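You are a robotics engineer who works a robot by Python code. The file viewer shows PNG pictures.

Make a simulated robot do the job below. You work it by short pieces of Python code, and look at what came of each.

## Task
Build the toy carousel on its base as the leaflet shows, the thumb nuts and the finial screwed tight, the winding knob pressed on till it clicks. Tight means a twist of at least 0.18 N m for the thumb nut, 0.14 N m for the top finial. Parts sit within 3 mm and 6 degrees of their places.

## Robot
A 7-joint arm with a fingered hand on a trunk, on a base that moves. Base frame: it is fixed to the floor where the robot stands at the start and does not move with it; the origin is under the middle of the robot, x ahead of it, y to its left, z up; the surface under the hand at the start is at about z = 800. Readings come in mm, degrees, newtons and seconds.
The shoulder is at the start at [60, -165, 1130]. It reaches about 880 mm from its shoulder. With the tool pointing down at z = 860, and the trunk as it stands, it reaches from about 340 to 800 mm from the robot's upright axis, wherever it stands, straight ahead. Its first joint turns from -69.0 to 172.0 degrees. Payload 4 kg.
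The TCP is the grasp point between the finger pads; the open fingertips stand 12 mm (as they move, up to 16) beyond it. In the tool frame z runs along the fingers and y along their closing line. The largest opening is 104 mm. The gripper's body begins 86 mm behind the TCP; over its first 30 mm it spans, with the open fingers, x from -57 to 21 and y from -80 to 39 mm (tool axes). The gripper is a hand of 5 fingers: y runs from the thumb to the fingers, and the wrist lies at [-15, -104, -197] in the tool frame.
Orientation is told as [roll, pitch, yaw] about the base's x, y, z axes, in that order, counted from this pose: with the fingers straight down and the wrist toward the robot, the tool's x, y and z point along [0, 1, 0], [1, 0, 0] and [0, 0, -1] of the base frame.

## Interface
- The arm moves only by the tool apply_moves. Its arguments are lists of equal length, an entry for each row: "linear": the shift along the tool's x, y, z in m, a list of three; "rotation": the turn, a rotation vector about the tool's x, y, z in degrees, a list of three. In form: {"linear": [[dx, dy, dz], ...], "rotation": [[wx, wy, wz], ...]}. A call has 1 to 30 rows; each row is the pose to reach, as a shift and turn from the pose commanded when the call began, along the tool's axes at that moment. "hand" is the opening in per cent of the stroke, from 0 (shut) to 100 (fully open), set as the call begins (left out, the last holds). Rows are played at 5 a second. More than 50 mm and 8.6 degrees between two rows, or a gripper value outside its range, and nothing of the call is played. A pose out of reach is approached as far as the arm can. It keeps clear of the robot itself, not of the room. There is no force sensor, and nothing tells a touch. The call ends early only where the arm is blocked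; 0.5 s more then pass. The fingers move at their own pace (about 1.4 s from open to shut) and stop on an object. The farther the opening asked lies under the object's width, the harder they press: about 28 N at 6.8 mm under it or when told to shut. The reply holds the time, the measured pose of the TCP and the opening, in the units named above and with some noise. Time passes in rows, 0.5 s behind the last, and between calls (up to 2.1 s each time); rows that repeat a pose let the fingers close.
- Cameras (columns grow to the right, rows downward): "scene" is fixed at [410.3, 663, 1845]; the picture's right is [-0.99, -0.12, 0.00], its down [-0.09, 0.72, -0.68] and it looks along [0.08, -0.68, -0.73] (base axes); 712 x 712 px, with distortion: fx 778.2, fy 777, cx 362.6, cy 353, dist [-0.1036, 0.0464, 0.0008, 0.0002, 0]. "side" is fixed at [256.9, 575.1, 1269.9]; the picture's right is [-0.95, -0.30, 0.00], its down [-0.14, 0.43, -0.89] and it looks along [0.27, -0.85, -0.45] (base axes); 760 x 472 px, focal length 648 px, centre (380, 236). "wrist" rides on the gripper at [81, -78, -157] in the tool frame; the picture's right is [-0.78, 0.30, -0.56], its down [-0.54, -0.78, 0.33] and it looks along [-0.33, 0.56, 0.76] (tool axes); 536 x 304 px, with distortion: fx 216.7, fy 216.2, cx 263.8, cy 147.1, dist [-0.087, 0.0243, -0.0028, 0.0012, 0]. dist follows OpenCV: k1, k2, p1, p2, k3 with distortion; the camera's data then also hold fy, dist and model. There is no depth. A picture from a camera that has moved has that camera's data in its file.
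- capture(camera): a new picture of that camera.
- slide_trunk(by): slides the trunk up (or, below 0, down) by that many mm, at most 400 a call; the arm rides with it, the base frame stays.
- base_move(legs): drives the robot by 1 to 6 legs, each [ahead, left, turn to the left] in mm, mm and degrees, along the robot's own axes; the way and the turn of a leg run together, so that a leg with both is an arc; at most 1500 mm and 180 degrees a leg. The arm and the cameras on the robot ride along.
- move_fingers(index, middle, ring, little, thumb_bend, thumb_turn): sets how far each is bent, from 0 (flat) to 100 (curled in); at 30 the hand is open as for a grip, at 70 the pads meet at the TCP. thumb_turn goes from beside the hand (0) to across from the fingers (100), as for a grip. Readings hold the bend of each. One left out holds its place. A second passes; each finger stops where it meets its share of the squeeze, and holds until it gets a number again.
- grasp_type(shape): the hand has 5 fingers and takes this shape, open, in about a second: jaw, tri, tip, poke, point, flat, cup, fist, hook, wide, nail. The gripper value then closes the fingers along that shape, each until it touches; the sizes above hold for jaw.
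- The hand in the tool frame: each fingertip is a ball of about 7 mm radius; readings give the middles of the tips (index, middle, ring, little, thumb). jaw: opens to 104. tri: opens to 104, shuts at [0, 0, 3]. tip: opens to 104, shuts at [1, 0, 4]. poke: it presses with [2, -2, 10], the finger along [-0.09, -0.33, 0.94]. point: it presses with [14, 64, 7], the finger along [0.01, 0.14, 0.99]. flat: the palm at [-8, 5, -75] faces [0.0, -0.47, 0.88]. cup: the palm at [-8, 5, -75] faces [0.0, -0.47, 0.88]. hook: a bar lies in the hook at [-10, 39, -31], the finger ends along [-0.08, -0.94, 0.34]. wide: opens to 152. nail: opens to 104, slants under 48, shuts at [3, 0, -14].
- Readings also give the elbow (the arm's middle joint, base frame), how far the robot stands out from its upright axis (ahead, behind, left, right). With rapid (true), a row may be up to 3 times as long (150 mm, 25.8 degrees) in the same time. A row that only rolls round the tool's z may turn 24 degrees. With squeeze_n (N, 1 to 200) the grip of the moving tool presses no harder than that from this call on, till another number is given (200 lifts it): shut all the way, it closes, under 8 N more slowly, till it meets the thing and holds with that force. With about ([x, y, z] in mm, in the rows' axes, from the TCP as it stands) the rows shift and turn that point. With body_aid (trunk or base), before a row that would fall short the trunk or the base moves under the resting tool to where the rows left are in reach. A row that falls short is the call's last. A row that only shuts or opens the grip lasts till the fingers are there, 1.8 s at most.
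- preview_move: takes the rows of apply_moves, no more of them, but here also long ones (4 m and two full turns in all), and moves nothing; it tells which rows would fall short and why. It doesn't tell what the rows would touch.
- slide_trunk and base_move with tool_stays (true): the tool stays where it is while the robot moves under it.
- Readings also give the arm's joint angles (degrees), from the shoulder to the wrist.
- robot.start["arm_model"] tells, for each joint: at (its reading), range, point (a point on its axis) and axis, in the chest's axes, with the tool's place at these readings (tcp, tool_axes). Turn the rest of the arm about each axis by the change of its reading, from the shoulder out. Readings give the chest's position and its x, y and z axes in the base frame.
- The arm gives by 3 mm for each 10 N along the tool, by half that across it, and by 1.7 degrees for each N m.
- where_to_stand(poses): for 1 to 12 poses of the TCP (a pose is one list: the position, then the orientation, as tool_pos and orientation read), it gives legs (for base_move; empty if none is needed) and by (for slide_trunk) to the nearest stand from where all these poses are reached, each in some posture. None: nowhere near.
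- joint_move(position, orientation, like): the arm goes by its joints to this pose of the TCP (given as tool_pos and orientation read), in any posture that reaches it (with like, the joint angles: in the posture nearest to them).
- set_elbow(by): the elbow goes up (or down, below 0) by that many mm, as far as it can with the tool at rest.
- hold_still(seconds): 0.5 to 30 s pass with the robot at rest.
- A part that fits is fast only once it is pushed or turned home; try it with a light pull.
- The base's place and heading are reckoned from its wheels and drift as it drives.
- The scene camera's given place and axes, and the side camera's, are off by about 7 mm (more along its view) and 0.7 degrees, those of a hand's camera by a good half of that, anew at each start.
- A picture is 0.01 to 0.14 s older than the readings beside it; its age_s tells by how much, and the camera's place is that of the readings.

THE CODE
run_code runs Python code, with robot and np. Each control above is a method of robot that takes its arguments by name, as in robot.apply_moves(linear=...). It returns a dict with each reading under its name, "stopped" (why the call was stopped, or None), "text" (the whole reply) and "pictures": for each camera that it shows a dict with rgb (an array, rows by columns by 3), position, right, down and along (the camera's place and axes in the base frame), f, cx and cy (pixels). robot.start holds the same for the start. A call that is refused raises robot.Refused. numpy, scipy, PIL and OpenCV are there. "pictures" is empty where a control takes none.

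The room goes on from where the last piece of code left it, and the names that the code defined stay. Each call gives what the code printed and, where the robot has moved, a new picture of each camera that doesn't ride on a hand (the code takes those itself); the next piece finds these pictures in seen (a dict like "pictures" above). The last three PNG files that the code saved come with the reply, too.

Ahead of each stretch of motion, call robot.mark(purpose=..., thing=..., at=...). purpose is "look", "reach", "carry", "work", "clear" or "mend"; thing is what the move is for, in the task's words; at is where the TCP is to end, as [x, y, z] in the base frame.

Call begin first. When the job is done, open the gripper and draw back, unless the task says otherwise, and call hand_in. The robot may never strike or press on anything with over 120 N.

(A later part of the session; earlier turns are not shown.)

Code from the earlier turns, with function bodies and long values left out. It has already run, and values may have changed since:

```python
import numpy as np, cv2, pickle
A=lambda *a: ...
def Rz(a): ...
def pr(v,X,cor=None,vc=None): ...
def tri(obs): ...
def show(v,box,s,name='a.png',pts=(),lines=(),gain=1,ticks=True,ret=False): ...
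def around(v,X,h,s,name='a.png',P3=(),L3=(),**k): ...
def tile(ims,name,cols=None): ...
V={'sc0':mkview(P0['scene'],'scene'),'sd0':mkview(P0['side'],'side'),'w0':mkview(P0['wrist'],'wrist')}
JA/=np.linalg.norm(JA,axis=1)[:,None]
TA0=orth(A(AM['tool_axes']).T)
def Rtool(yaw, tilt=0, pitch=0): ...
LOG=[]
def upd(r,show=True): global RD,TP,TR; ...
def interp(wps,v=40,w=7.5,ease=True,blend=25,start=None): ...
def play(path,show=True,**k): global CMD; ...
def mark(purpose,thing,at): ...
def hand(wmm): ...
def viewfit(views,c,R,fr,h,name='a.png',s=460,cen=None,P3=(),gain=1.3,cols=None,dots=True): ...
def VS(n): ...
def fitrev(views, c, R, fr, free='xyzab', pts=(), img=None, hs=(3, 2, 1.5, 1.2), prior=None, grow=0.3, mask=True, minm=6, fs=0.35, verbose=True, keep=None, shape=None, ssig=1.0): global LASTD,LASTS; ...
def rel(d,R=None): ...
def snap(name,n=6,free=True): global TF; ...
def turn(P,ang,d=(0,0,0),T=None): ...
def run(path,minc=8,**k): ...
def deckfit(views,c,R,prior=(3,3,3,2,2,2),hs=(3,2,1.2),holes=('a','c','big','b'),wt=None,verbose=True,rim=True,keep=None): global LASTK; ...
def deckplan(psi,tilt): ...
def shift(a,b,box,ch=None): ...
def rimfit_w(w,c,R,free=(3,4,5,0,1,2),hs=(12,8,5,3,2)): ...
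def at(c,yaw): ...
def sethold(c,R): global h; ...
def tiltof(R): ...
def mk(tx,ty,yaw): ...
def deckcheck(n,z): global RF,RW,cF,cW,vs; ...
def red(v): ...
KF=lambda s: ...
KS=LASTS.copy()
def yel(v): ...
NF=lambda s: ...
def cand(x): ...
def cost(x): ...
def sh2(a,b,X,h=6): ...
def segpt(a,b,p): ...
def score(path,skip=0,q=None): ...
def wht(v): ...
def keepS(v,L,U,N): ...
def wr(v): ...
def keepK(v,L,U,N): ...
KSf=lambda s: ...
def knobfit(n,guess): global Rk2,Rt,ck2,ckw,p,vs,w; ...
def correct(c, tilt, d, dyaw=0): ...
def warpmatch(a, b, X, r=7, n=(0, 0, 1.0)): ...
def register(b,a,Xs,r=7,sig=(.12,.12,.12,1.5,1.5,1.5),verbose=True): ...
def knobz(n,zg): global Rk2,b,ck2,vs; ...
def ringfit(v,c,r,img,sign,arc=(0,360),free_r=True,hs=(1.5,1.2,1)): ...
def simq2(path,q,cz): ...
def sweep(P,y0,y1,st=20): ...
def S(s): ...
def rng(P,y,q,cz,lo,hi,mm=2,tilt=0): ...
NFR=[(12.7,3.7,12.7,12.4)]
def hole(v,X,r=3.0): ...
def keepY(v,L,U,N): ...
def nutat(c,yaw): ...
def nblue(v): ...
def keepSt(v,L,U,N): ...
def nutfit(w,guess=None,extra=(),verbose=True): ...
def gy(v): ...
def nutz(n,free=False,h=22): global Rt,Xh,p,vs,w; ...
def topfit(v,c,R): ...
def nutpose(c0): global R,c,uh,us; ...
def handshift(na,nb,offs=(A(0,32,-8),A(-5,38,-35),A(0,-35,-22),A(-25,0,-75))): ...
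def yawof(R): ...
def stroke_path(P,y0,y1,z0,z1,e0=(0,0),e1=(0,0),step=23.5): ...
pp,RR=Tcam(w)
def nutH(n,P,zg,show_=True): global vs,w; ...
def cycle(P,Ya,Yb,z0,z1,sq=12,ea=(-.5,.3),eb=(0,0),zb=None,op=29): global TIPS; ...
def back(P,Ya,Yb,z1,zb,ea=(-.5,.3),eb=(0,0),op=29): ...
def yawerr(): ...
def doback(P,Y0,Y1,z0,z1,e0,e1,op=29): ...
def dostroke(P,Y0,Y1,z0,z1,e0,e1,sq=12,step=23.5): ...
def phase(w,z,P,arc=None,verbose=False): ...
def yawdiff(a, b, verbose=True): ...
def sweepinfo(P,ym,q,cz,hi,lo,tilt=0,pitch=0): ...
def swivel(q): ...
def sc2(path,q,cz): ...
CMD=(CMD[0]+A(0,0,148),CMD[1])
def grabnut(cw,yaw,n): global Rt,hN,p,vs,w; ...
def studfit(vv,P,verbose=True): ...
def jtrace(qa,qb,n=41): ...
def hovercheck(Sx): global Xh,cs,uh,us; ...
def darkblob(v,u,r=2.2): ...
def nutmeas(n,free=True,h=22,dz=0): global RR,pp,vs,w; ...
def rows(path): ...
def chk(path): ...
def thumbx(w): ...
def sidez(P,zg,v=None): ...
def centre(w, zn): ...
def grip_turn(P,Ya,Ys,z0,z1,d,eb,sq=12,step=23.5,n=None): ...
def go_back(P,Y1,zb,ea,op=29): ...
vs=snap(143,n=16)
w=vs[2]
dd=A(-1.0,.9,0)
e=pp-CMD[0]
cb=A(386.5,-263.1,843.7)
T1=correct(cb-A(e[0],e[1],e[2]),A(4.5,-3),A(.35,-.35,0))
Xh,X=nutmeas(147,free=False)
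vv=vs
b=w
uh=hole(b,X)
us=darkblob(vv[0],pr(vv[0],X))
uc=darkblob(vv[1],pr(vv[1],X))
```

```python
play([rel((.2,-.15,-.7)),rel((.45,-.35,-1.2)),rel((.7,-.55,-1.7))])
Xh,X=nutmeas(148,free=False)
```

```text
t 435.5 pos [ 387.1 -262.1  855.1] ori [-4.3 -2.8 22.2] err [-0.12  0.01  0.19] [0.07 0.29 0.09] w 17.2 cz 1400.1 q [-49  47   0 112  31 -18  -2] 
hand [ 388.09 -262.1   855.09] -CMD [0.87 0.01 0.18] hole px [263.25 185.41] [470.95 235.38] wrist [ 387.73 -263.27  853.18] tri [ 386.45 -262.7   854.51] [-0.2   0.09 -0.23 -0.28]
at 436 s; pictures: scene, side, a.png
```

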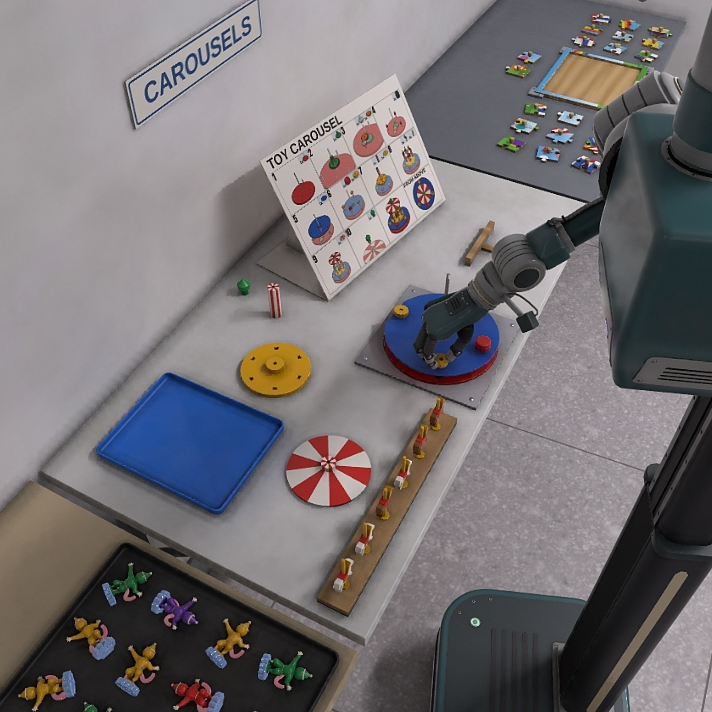

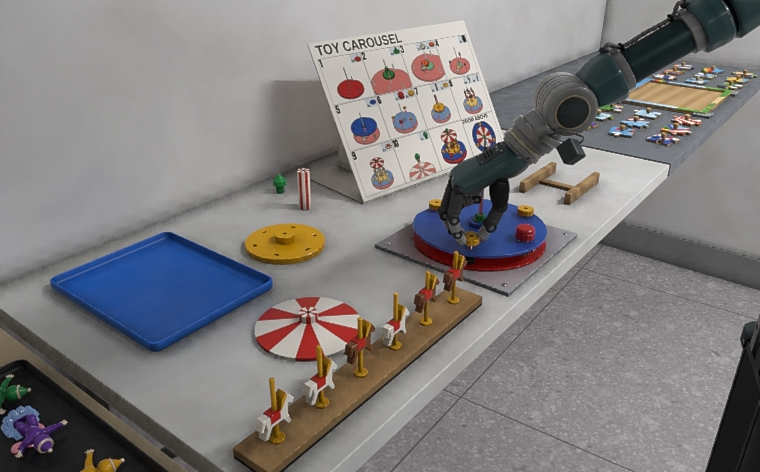

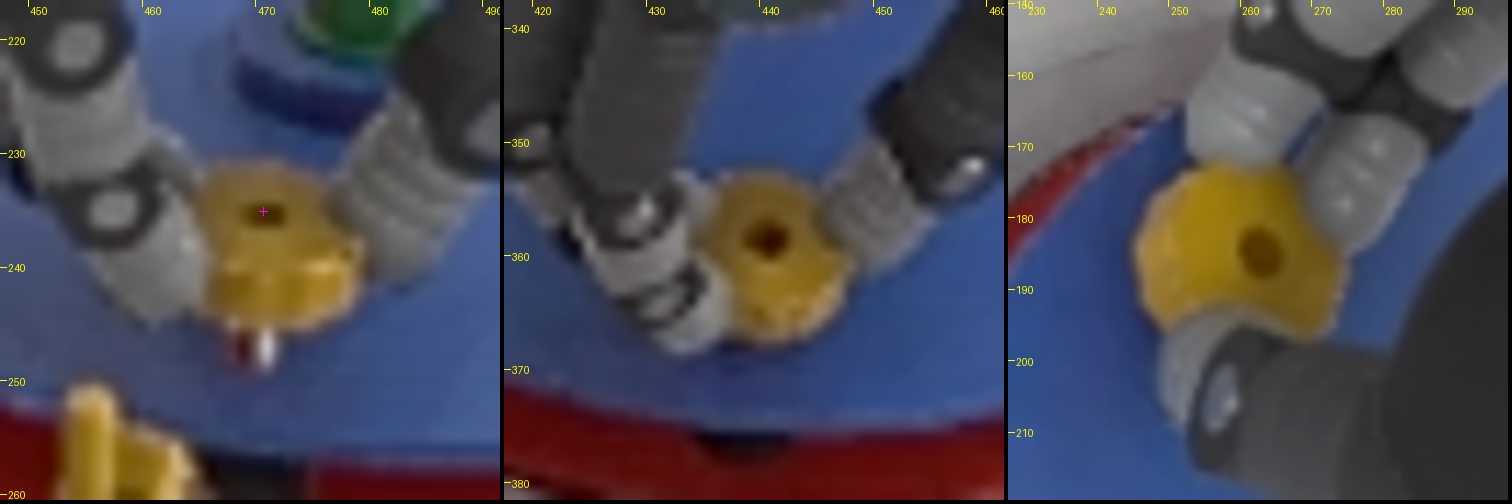

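```python
play([rel((0,-.2,-2.9)),rel((0,-.35,-5.7))])
Xh,X=nutmeas(149,free=False)
Ac=A(386.7,-263.2); e=A(.4,-.2); n=20; ANG=-168
assert 849<X[2]<851.3
path=[turn(X[:2]-e,ANG*i/n,A(*(e*.6*i/n),-.2*i/n)) for i in range(1,n+1)]
print(S(score(path))); mark('work','thumb nut',path[-1][0]); run(path)
vs=snap('149a',n=8); f=RD['fingertips']; print(f[0],f[1],f[4],RD['elbow'])
tile([show(vs[2],(230,150,298,220),7,ret=True,gain=1.3),around(vs[0],A(*Ac,848),22,11,ret=True,gain=1.3),around(vs[1],A(*Ac,848),22,11,ret=True,gain=1.3)],'b.png',3)
```

```text
t 436.3 pos [ 388.6 -262.8  851.8] ori [-4.5 -3.  22.2] err [ 1.38 -0.34  2.59] [-0.04  0.03  0.08] w 17.2 cz 1401.1 q [-48  47  -1 111  31 -17  -2] 
hand [ 388.14 -262.93  850.84] -CMD [ 0.92 -0.47  1.63] hole px [263.8  185.77] [470.53 237.46] wrist [ 388.03 -264.74  848.93] tri [ 386.94 -264.24  850.13] [-0.12  0.06 -0.14 -0.17]
{'e': 0.04, 'm': 0.3, 'M': [19, 0, 108, 28, 106, 14, 68], 'ax': 24, 'horse': 60, 'leaf': 217, 'dq': 14, 'fa': 147, 'n': 20, 'q': [5, -22, 39, 96, -58, -101, 104], 'ez': 1201}
end q [   5  -22   39   96  -58 -101  104] min margins [ 19   0 108  28 106  14  68] elbow-axle 392 elbow end [ 228.12  -10.23 1084.07] err 0.0 {'leaf': 217, 'axle': 24, 'horse': 60}
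t 440.7 pos [ 386.6 -264.6  850. ] ori [  -4.8   -2.7 -145.7] err [0.16 1.24 0.99] [ 0.47 -0.1   0.16] w 15.5 cz 1401.8 q [  -5   -6   20   97  -37 -115  117] 
[7.8, 12.9, 3.9] [-7.6, 11.5, 4.1] [-0.4, -17.1, 2.9] [178.3, -91.8, 1059.0]
at 441 s; pictures: scene, side, a.png, b.png
```

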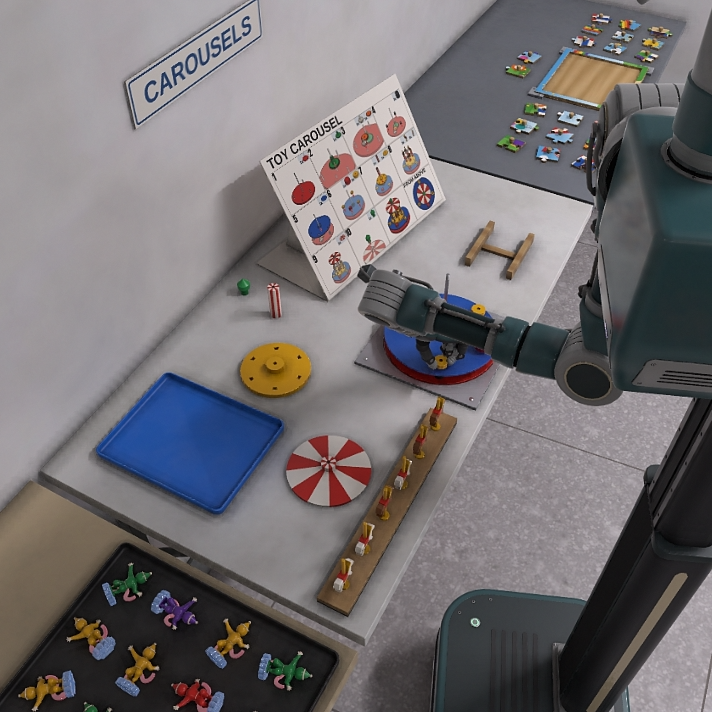

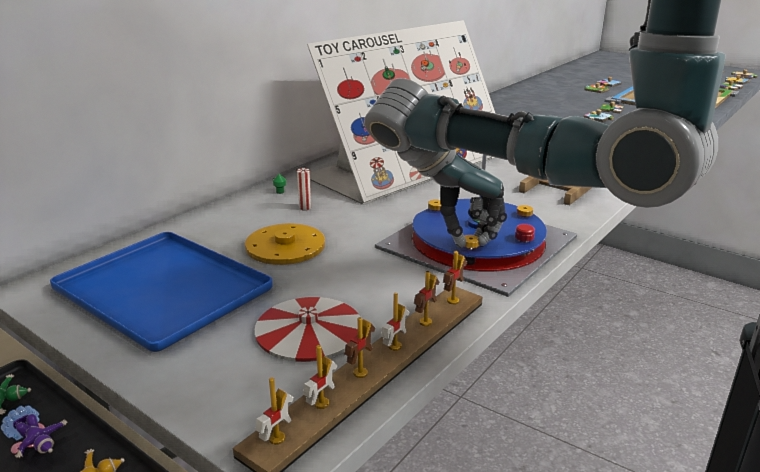

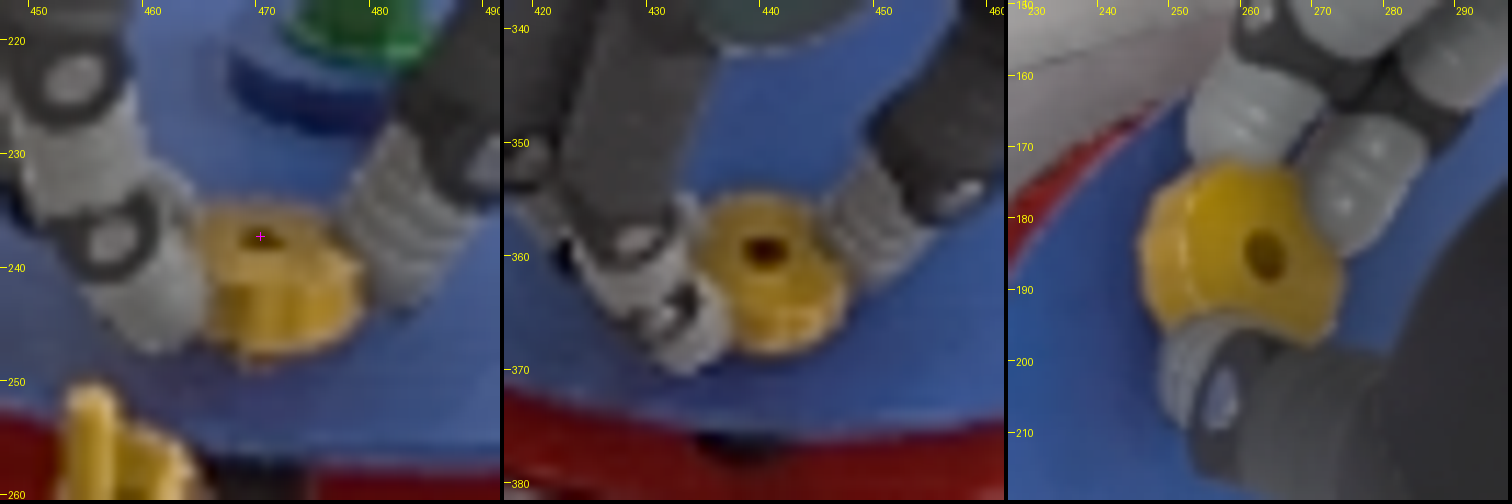

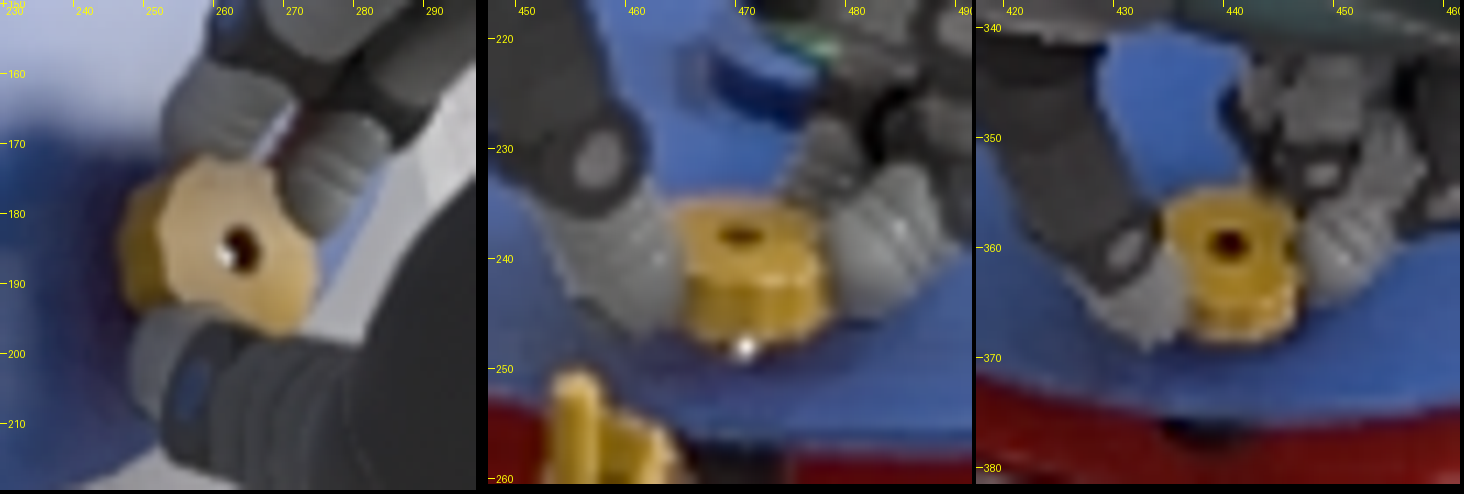

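```python
def go_back(P,Y1,zb,ea,op=29):
    y0=yawof(CMD[1]); y0=y0-360 if y0>Y1 else y0
    pre=[CMD]; P0=CMD[0][:2]
    if abs(CMD[1][2,2])<.9995: y0+=4; P0=A(P); pre.append((A(*P0,CMD[0][2]),Rtool(y0)))
    pb=stroke_path((0,0),y0,Y1,CMD[0][2],zb,-P0,-(A(P)-A(ea))); chk(pre+pb); play(pre+pb,hand=hand(op),show=False); assert not RD['stopped'],RD['text']
Ac=A(386.7,-263.6); Ya,Yb=25,-138; ea=(.3,-.3); eb=(0,.6); ims=[]; zn=849.8
for n in range(150,156):
    go_back(Ac,Ya,847.5,ea); vs=snap(n,n=10); X,r=tri([(v,darkblob(v,pr(v,A(*Ac,zn)))) for v in vs[:2]]); print(n,X,sidez(Ac,zn))
    ims.append(show(vs[2],(238,158,290,212),5,ret=True,gain=1.3))
    y,st=grip_turn(Ac,Ya,[Yb],847.5,847.0,centre(vs[2],zn),eb,n=n); zn-=.45
    if st: break
tile(ims,'a.png',6)
```

```text
150 [ 386.53 -263.14  849.97] (array([470.46, 237.76]), np.float64(849.7))
   hole [264.73 184.09] off [-1.2  -0.11]
  t 447.0 yaw -138 yawerr 0.3 err [-0.6  1.2 -0.3] [7.5, 15.7, 3.4] [-8.4, 14.0, 4.1] [-2.4, -17.5, 3.5] [ -12    2    8  102  -27 -113  123]
151 [ 385.59 -264.34  849.29] (array([471.24, 237.91]), np.float64(849.45))
   hole [264.46 185.36] off [-1.92 -0.86]
  t 453.3 yaw -138 yawerr 0.2 err [ 0.   0.8 -1.1] [10.0, 15.6, 3.1] [-9.1, 14.8, 2.5] [-0.8, -16.5, 3.1] [ -12    3    7  102  -25 -114  126]
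152 [ 386.04 -264.45  848.69] (array([470.95, 238.2 ]), np.float64(848.99))
   hole [264.38 184.18] off [-0.95 -0.17]
  t 460.8 yaw -138 yawerr -0.2 err [-0.1  1.2 -1.4] [9.2, 13.7, 3.5] [-8.5, 15.0, 3.4] [0.8, -18.3, 2.8] [ -12    2    8  102  -26 -113  124]
153 [ 386.47 -263.83  848.57] (array([470.61, 238.41]), np.float64(848.65))
   hole [265.4  184.44] off [ 0.08 -1.12]
  t 466.5 yaw -138 yawerr -0.3 err [ 0.6  0.3 -0.6] [8.6, 15.6, 2.9] [-9.0, 15.6, 3.5] [-0.9, -17.2, 2.5] [ -12    2    8  102  -27 -113  124]
154 [ 386.3  -262.6   849.02] (array([470.68, 238.48]), np.float64(848.52))
   hole [265.67 184.11] off [ 0.84 -1.19]
  t 472.2 yaw -138 yawerr 0.1 err [ 0.   1.2 -0.4] [9.5, 14.7, 4.7] [-9.2, 14.4, 3.4] [-1.3, -17.2, 3.0] [ -12    1    9  102  -27 -113  123]
155 [ 386.17 -263.7   848.09] (array([470.82, 238.75]), np.float64(848.08))
   hole [266.65 185.36] off [ 1.19 -2.76]
  t 477.8 yaw -138 yawerr -0.0 err [-0.5  2.   1.6] [8.8, 14.9, 4.3] [-8.7, 14.1, 2.2] [-0.2, -17.8, 2.7] [ -12    0    9  102  -28 -113  123]
at 478 s; pictures: scene, side, a.png
```

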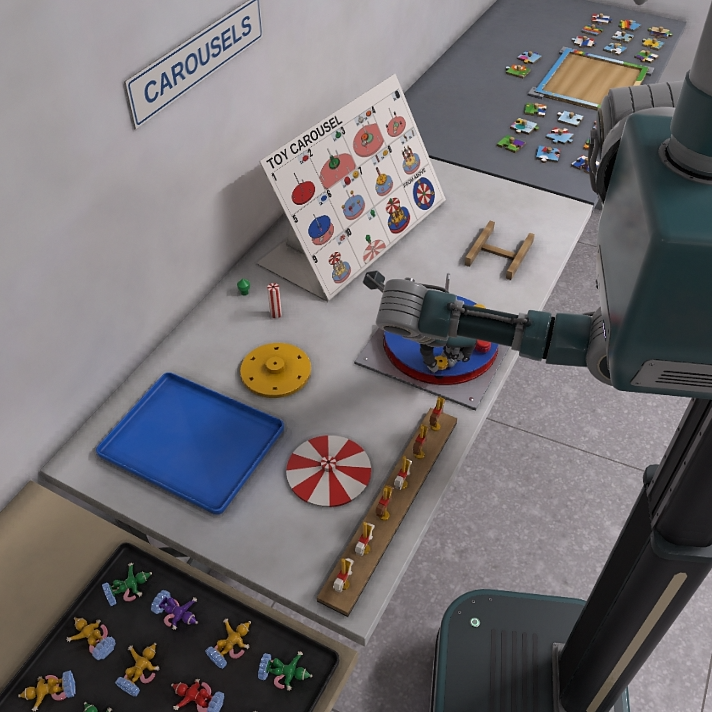

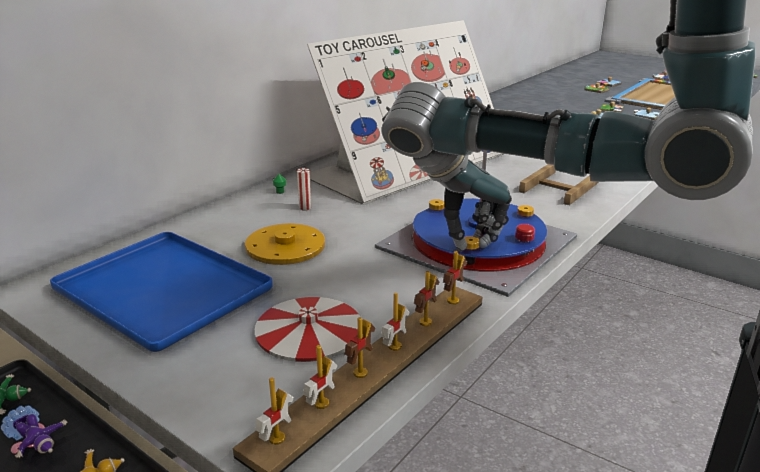

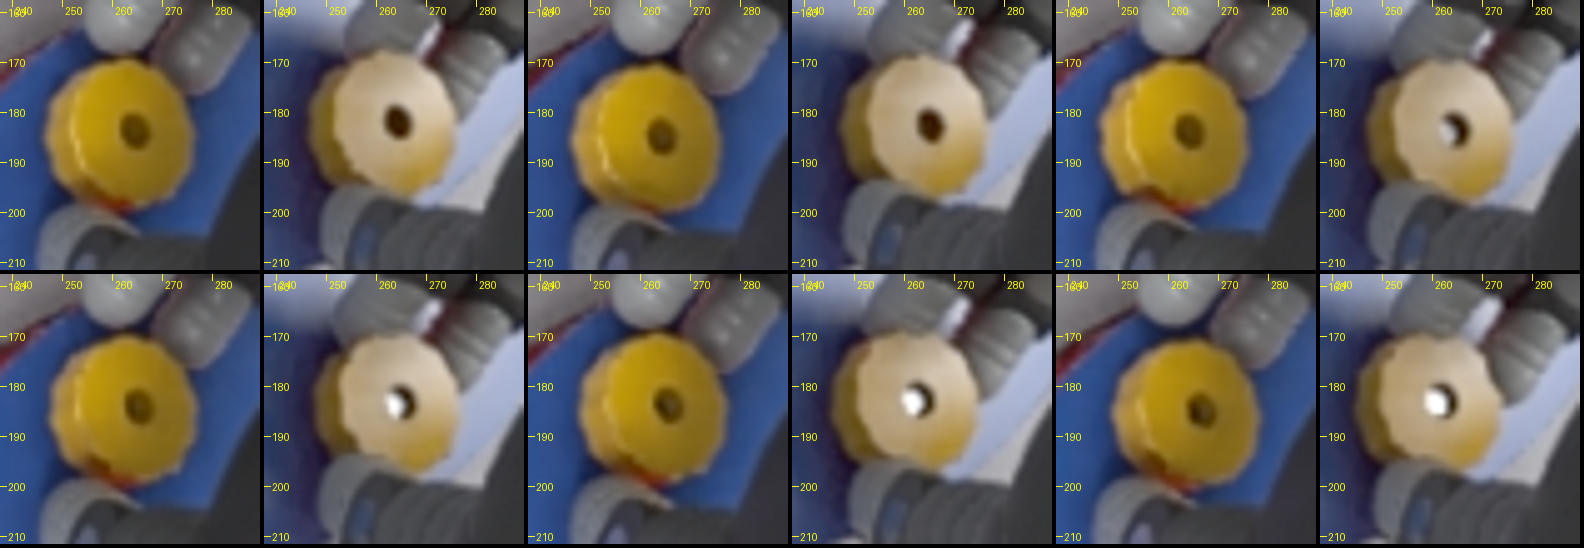

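```python
ims=[]; zn=847.5; ea=(-.2,.4); Ac=A(386.4,-263.6)
for n,Ys in ((156,[Yb]),(157,[Yb]),(158,[-56,Yb]),(159,[-30,-84,Yb])):
    go_back(Ac,Ya,847.2,ea); vs=snap(n,n=10); X,r=tri([(v,darkblob(v,pr(v,A(*Ac,zn)))) for v in vs[:2]]); print(n,X,sidez(Ac,zn),phase(vs[2],zn,Ac))
    ims.append(show(vs[2],(238,158,290,212),5,ret=True,gain=1.3))
    y,st=grip_turn(Ac,Ya,Ys,847.2,846.8,centre(vs[2],zn),eb,n=n); zn-=.42
    if st: break
tile(ims,'a.png',6)
```

```text
156 [ 386.47 -263.84  847.69] (array([470.69, 238.9 ]), np.float64(847.88)) (np.float64(13.6), np.float64(0.13), 117)
   hole [263.21 183.75] off [-0.94  0.58]
  t 484.6 yaw -138 yawerr -0.4 err [ 1.3  1.  -0.4] [9.3, 14.9, 3.9] [-8.9, 16.4, 2.9] [-0.4, -17.3, 3.0] [ -12    2    8  102  -25 -113  125]
157 [ 386.43 -264.26  847.07] (array([470.67, 239.19]), np.float64(847.42)) (np.float64(0.9), np.float64(0.16), 116)
   hole [263.93 183.48] off [0.15 0.18]
  t 491.5 yaw -138 yawerr 0.4 err [ 1.6  1.9 -1.1] [9.4, 14.3, 4.1] [-9.1, 15.2, 3.5] [-0.6, -17.1, 4.1] [ -12    2    7  102  -26 -113  124]
158 [ 386.59 -263.73  846.97] (array([470.52, 239.37]), np.float64(847.11)) (np.float64(26.1), np.float64(0.19), 134)
   hole [261.41 184.09] off [-2.13  1.29]
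  t 497.3 yaw -56 yawerr -0.1 err [1.87 0.05 0.5 ] [9.6, 14.6, 3.3] [-8.7, 16.2, 4.3] [-2.0, -16.7, 2.1] [-35  32 -12 116 -20 -72  92]
  t 498.6 yaw -138 yawerr 0.1 err [1.7 0.8 0. ] [9.6, 14.6, 3.3] [-8.5, 17.5, 2.9] [-2.7, -16.9, 2.2] [ -12    1    9  102  -27 -113  123]
at 499 s; pictures: scene, side, a.png
```

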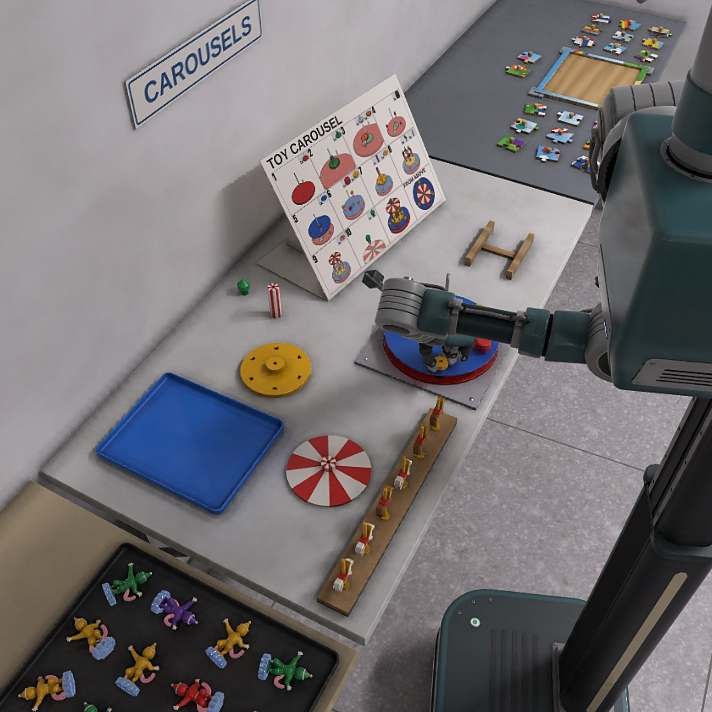

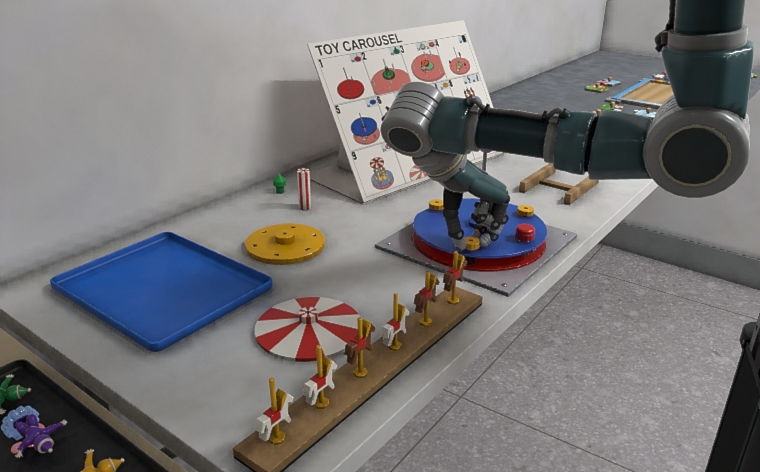

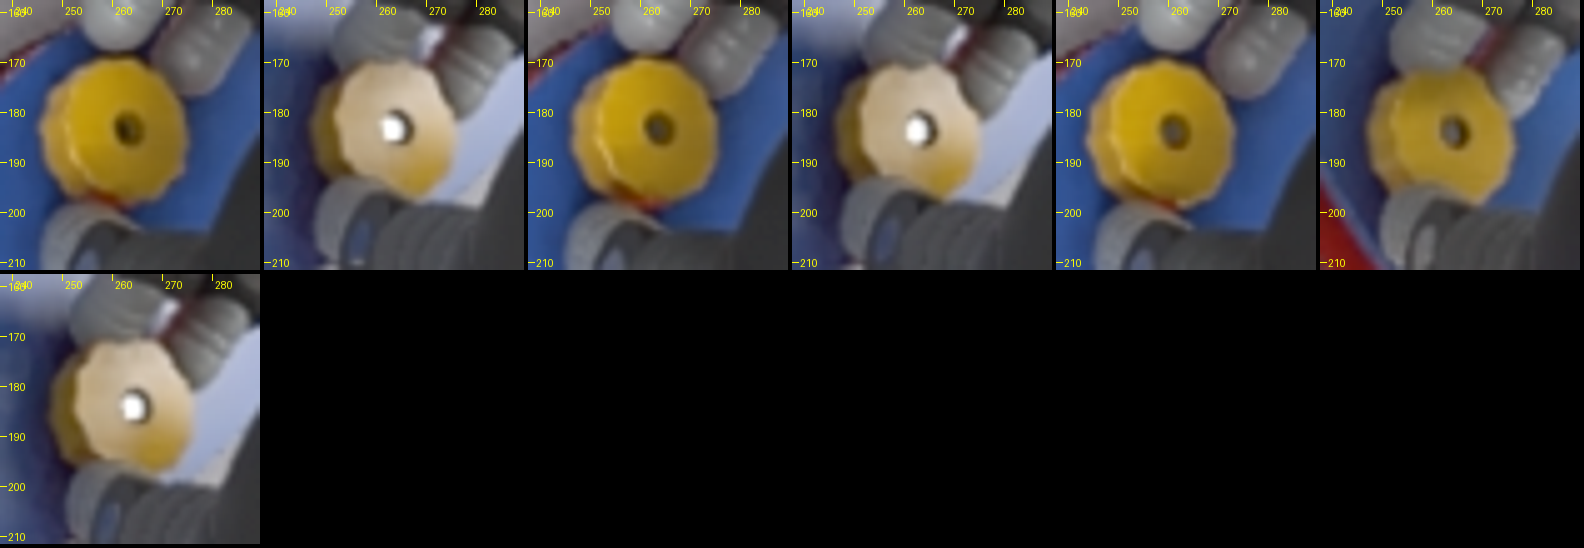

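```python
for k in ('w158','w158a0','w158a1'): print(k,phase(V[k],846.7,Ac,arc=1))
def nuttop(vv,P,z=846.3):
    X,r=tri([(v,darkblob(v,pr(v,A(P[0],P[1],z)))) for v in vv[:2]]); c,_=fitrev(vv[:2],A(X[0],X[1],X[2]-12.4),np.eye(3),NFR,free='xyz',img=yel,mask=False,keep=keepY,verbose=False); return X,np.abs(r).max().round(2),c+A(0,0,12.4)
for n in ('141','143','158','158a0','158a1'):
    print(n,'B',nuttop(VS(n),(468,-384)),'\n     C',nuttop(VS(n),(324,-406)),'\n     A',nuttop(VS(n),Ac))
ims=[show(V['sd158a1'],(450,222,494,262),11,ret=True,gain=1.3),show(V['sd158'],(450,222,494,262),11,ret=True,gain=1.3),show(V['sd158'],(504,190,548,230),11,ret=True,gain=1.3)]
tile(ims,'a.png')
```

```text
w158 (np.float64(25.6), np.float64(0.18), 163)
w158a0 (np.float64(20.7), np.float64(0.05), 135)
w158a1 (np.float64(8.6), np.float64(0.59), 34)
141 B (array([ 472.03, -407.13,  835.92]), np.float64(0.45), array([ 481.1 , -453.23,  814.34])) 
     C (array([ 331.89, -412.48,  839.85]), np.float64(6.05), array([ 326.75, -458.44,  822.2 ])) 
     A (array([ 388.16, -257.94,  839.53]), np.float64(0.81), array([ 388.16, -257.94,  839.53]))
143 B (array([ 462.59, -388.37,  845.9 ]), np.float64(2.11), array([ 466.15, -386.47,  844.91])) 
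     C (array([ 323.19, -407.06,  845.46]), np.float64(0.14), array([ 323.3 , -407.18,  844.83])) 
     A (array([ 388.5 , -257.5 ,  840.15]), np.float64(0.91), array([ 388.5 , -257.5 ,  840.15]))
158 B (array([ 462.85, -406.01,  829.15]), np.float64(2.56), array([ 467.79, -412.31,  819.59])) 
     C (array([ 323.17, -413.53,  842.61]), np.float64(0.58), array([ 323.46, -407.06,  844.46])) 
     A (array([ 386.59, -263.73,  846.97]), np.float64(0.11), array([ 386.93, -264.71,  844.95]))
158a0 B (array([ 466.8 , -385.05,  845.55]), np.float64(0.19), array([ 466.62, -386.02,  844.48])) 
     C (array([ 321.26, -401.41,  848.34]), np.float64(1.4), array([ 327.38, -464.34,  819.16])) 
     A (array([ 383.98, -269.79,  841.46]), np.float64(1.33), array([ 385.79, -293.81,  813.13]))
158a1 B (array([ 465.56, -381.44,  847.43]), np.float64(0.06), array([  630.54, -1138.  ,   498.25])) 
     C (array([ 323.61, -407.69,  845.08]), np.float64(0.1), array([ 326.97, -458.07,  822.07])) 
     A (array([ 386.39, -264.73,  845.72]), np.float64(0.14), array([ 386.55, -264.92,  844.92]))
at 499 s; pictures: a.png
```

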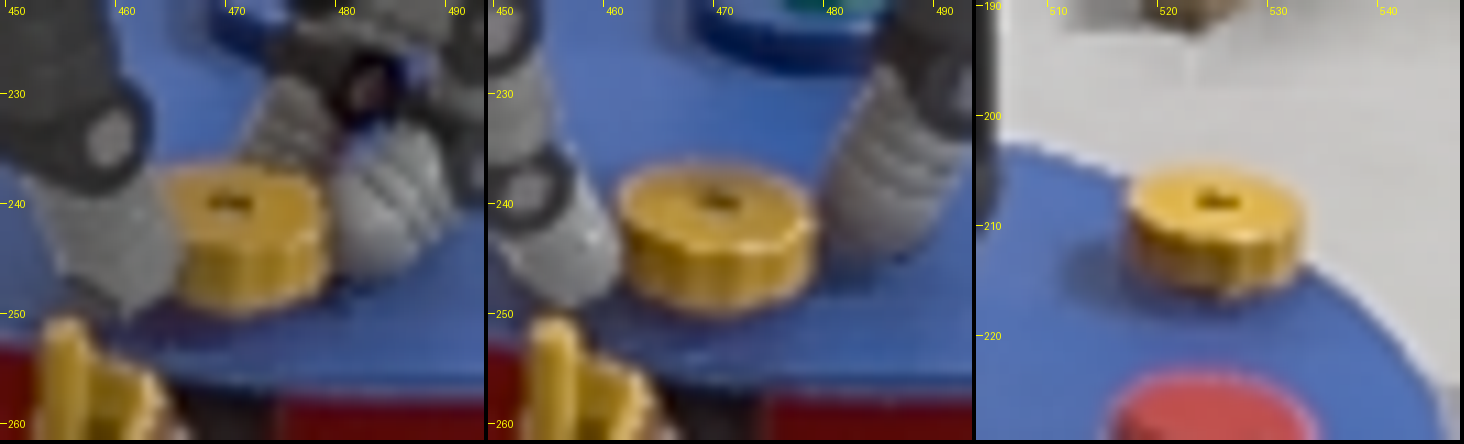

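```python
ims=[]
go_back(Ac,-10,846.7,(0,.3)); vs=snap(159,n=16); print(phase(vs[2],846,Ac,arc=1))
d=centre(vs[2],846.0)+(CMD[1]@A(.6,0,0))[:2]; Pn=CMD[0][:2]+d
y,st=grip_turn(Pn,-10,[-52],846.7,846.6,d,(0,0),sq=20,step=11,n=159)
print(phase(V['w159a0'],846,Ac,arc=1))
play([CMD],hand=hand(29)); vs=snap('159b',n=16); print(phase(vs[2],846,Ac,arc=1)); yawdiff(V['w159a0'],vs[2])
tile([show(V[k],(238,158,290,212),9,ret=True,gain=1.4) for k in ('w159','w159a0','w159b')],'a.png',3)
```

```text
(np.float64(15.2), np.float64(0.15), 170)
   hole [264.22 184.57] off [-0.42 -0.77]
  t 504.1 yaw -52 yawerr 0.3 err [ 1.91  1.18 -0.2 ] [9.1, 13.3, 3.7] [-10.3, 14.5, 3.0] [-5.5, -17.1, 1.8] [-36  34 -12 117 -20 -68  91]
(np.float64(9.3), np.float64(0.26), 147)
t 505.6 pos [ 386.8 -264.   845.5] ori [  0.1   0.  -51.9] err [ 0.71  0.08 -1.1 ] [ 0.06 -0.08  0.1 ] w 27.9 cz 1399.2 q [-36  34 -12 117 -20 -68  91] 
(np.float64(10.2), np.float64(0.19), 167)
turn [ 0.    0.12 -0.26] tcp shift [-0.98 -0.21 -0.2 ] n 127 far 78 med 0.047
at 506 s; pictures: scene, side, a.png
```

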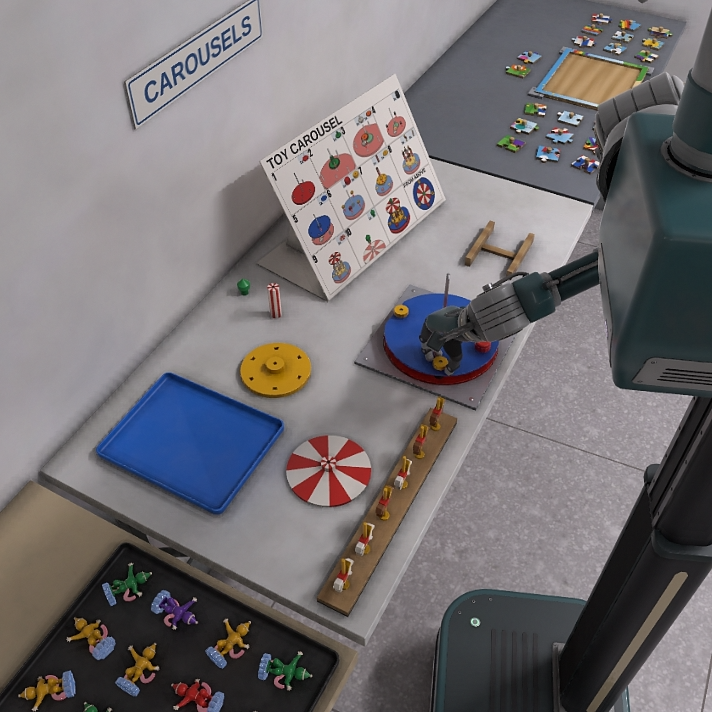

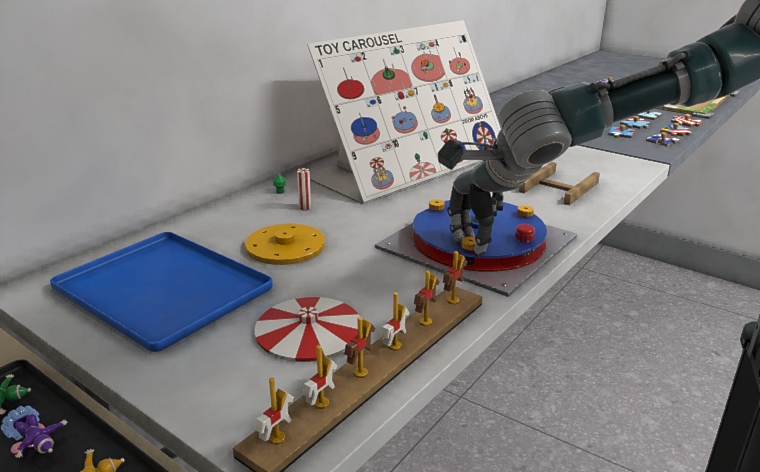

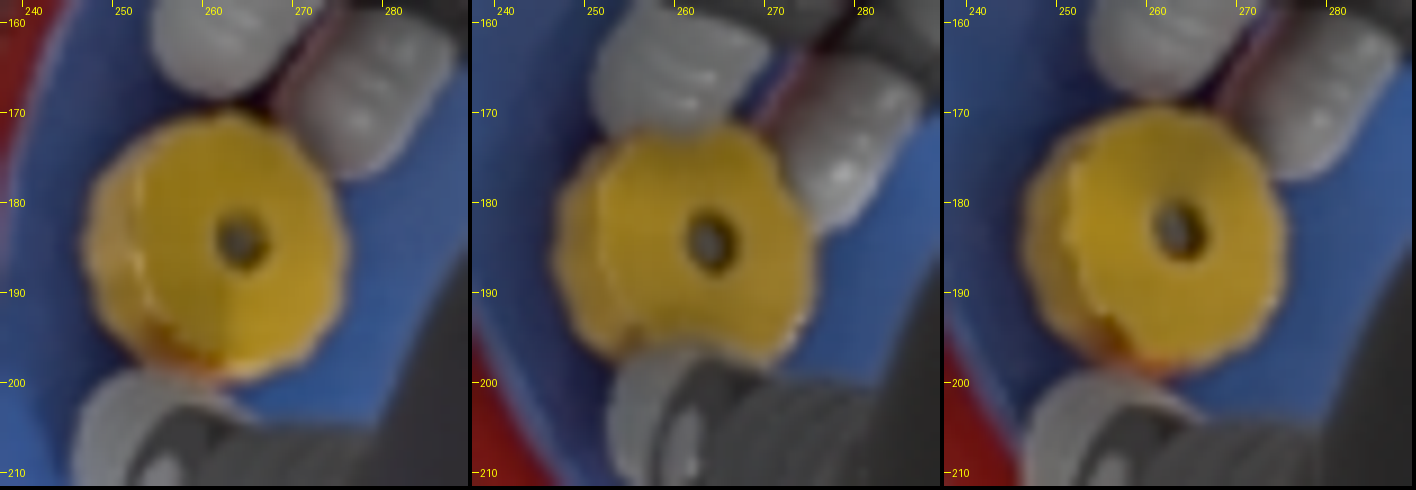

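```python
ims=[]
d=centre(vs[2],846.0)+(CMD[1]@A(1.2,0,0))[:2]; Pn=CMD[0][:2]+d
y,st=grip_turn(Pn,-52,[-84],846.7,846.6,d,(0,0),sq=26,step=11,n=160)
print(phase(V['w160a0'],846,Ac,arc=1))
play([CMD],hand=hand(42)); vs=snap('160b',n=16); print(phase(vs[2],846,Ac,arc=1)); yawdiff(V['w160a0'],vs[2])
tile([show(V[k],(238,158,290,212),9,ret=True,gain=1.4) for k in ('w159b','w160a0','w160b')],'a.png',3)
cF,RF=deckfit(vs[:2],A(389,-350,833),Rz(155),holes=(),prior=(4,4,4,4,4,4),hs=(4,3,2,1.2))
ck,Rk=fitrev(vs[:2],A(317,-316,836.5),np.eye(3),KF(KS),free='xyz',img=red,mask=False,keep=keepK,hs=(4,3,2,1.2))
print(TA0.T@JA[6],[ (l['t'],l['joint angles'][6]) for l in LOG[-8:]])
```

```text
hole [264.   182.98] off [ 0.53 -0.76]
  t 507.4 yaw -84 yawerr 0.1 err [2.24 1.7  0.3 ] [8.9, 10.9, 2.6] [-10.5, 15.9, 4.5] [-7.5, -15.4, 2.2] [-28  19  -8 113 -24 -88 101]
(np.float64(10.0), np.float64(0.2), 109)
t 509.1 pos [ 388.2 -264.   845.3] ori [  0.    0.1 -84. ] err [ 0.64  0.1  -1.3 ] [ 0.1   0.01 -0.  ] w 41.9 cz 1400.4 q [-28  19  -7 113 -24 -89 101] 
(np.float64(11.3), np.float64(0.17), 170)
turn [ 0.11  0.2  -0.29] tcp shift [-1.51  0.33 -0.08] n 106 far 50 med 0.092
deck [ 388.3  -349.68  832.53] tilt [-0.43 -0.23] yaw 154.35 sd [0.29 0.79 0.63 0.33 0.26 1.34] g [0.12 0.   0.14 0.  ] [('si', 'rim', 100, 0.1), ('sc', 'rim', 76, 0.07)]
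fit c [ 314.29 -316.85  837.13] axis [0. 0.] g [0.07 0.04] sd [0.22 1.48 0.77] n [73, 21] med [0.19, 0.02] 
[0.  0.6 0.8] [(498.6, 123.4), (501.5, 79.4), (502.8, 79.4), (504.1, 90.8), (505.6, 90.8), (506.3, 90.6), (507.4, 100.9), (509.1, 100.9)]
at 509 s; pictures: scene, side, a.png
```

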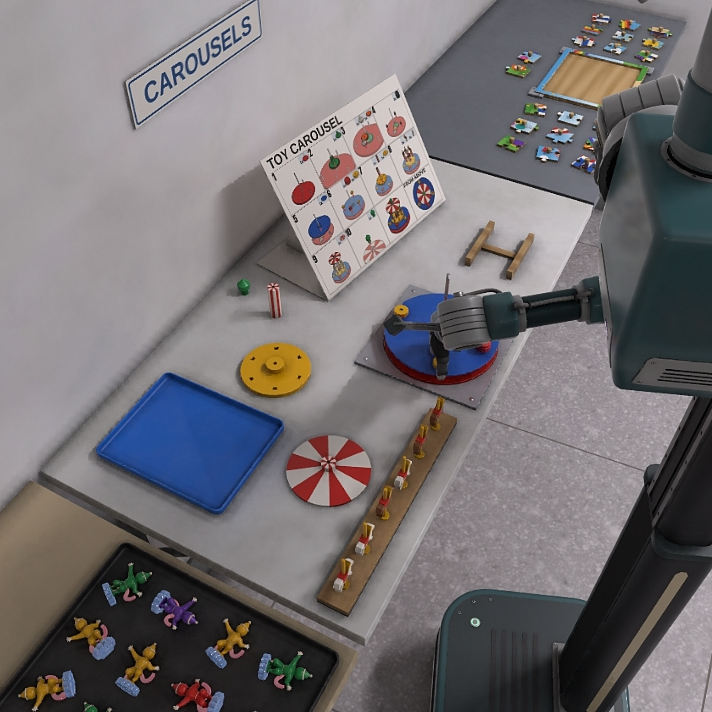

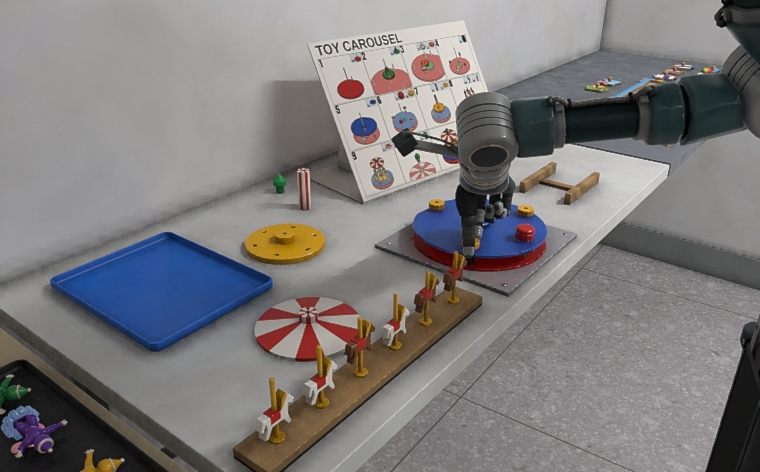

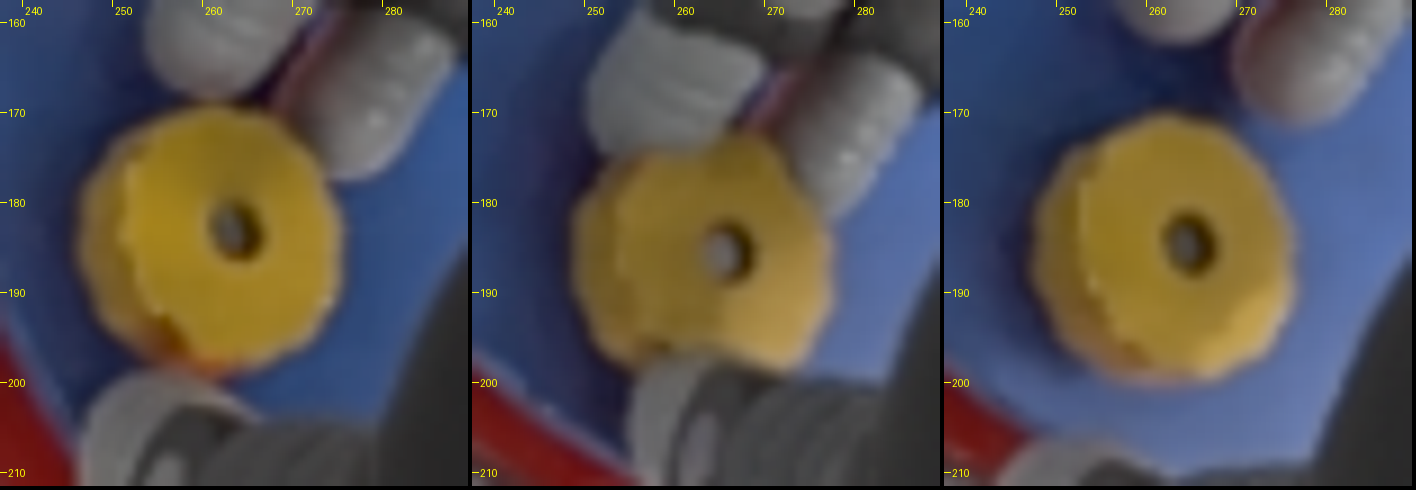

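```python
K_=A(314.3,-317.0,837); yk=-20
path=interp([(CMD[0]+A(0,0,22),CMD[1]),(A(345,-290,888),Rtool(-50)),(A(*K_[:2],884),Rtool(yk)),(A(*K_[:2],874),Rtool(yk))],v=25,w=8)
print(S(score(path+[(A(*K_[:2],851),Rtool(yk))])))
mark('reach','winding knob',A(*K_[:2],851))
run(path)
vs=snap(161,n=12); w=vs[2]; p,Rt=w['T']
ck,Rk=fitrev(vs,K_,np.eye(3),KF(KS),free='xyz',img=red,mask=False,keep=keepK,hs=(4,3,2,1.2))
ckw,Rk=fitrev(vs[2:],A(*ck[:2],836.8),np.eye(3),KF(KS),free='xy',img=red,mask=False,keep=keepK); print(p-CMD[0])
viewfit(vs,ckw,Rk,KF(KS),30,'a.png',s=480)
```

```text
{'e': 0.02, 'm': 2.1, 'M': [2, 42, 134, 19, 141, 25, 72], 'ax': 27, 'horse': 74, 'leaf': 258, 'dq': 35, 'fa': 202, 'n': 12, 'q': [-59, 33, 10, 114, -5, -27, 55], 'ez': 1285}
end q [-63  35  12 119  -4 -29  55] min margins [  2  42 134  19 141  25  72] elbow-axle 380 elbow end [ -50.13 -322.11 1255.47] err 0.0 {'leaf': 258, 'axle': 27, 'horse': 74}
t 511.8 pos [ 316.1 -316.2  875.1] ori [ -0.1   0.  -20. ] err [1.8 0.8 1.1] [-0.09  0.03 -0.  ] w 41.7 cz 1400.1 q [-64  42   8 119 -14 -31  72] 
fit c [ 314.09 -317.56  836.47] axis [0. 0.] g [ 0.03 -0.04  0.22] sd [0.1  0.23 0.25] n [83, 66, 68] med [0.2, 0.06, 0.16] 
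fit c [ 313.83 -317.49  836.8 ] axis [0. 0.] g [0.19] sd [0.12 0.14] n [69] med [0.17] 
[1.07 0.17 0.76]
at 512 s; pictures: scene, side, a.png
```

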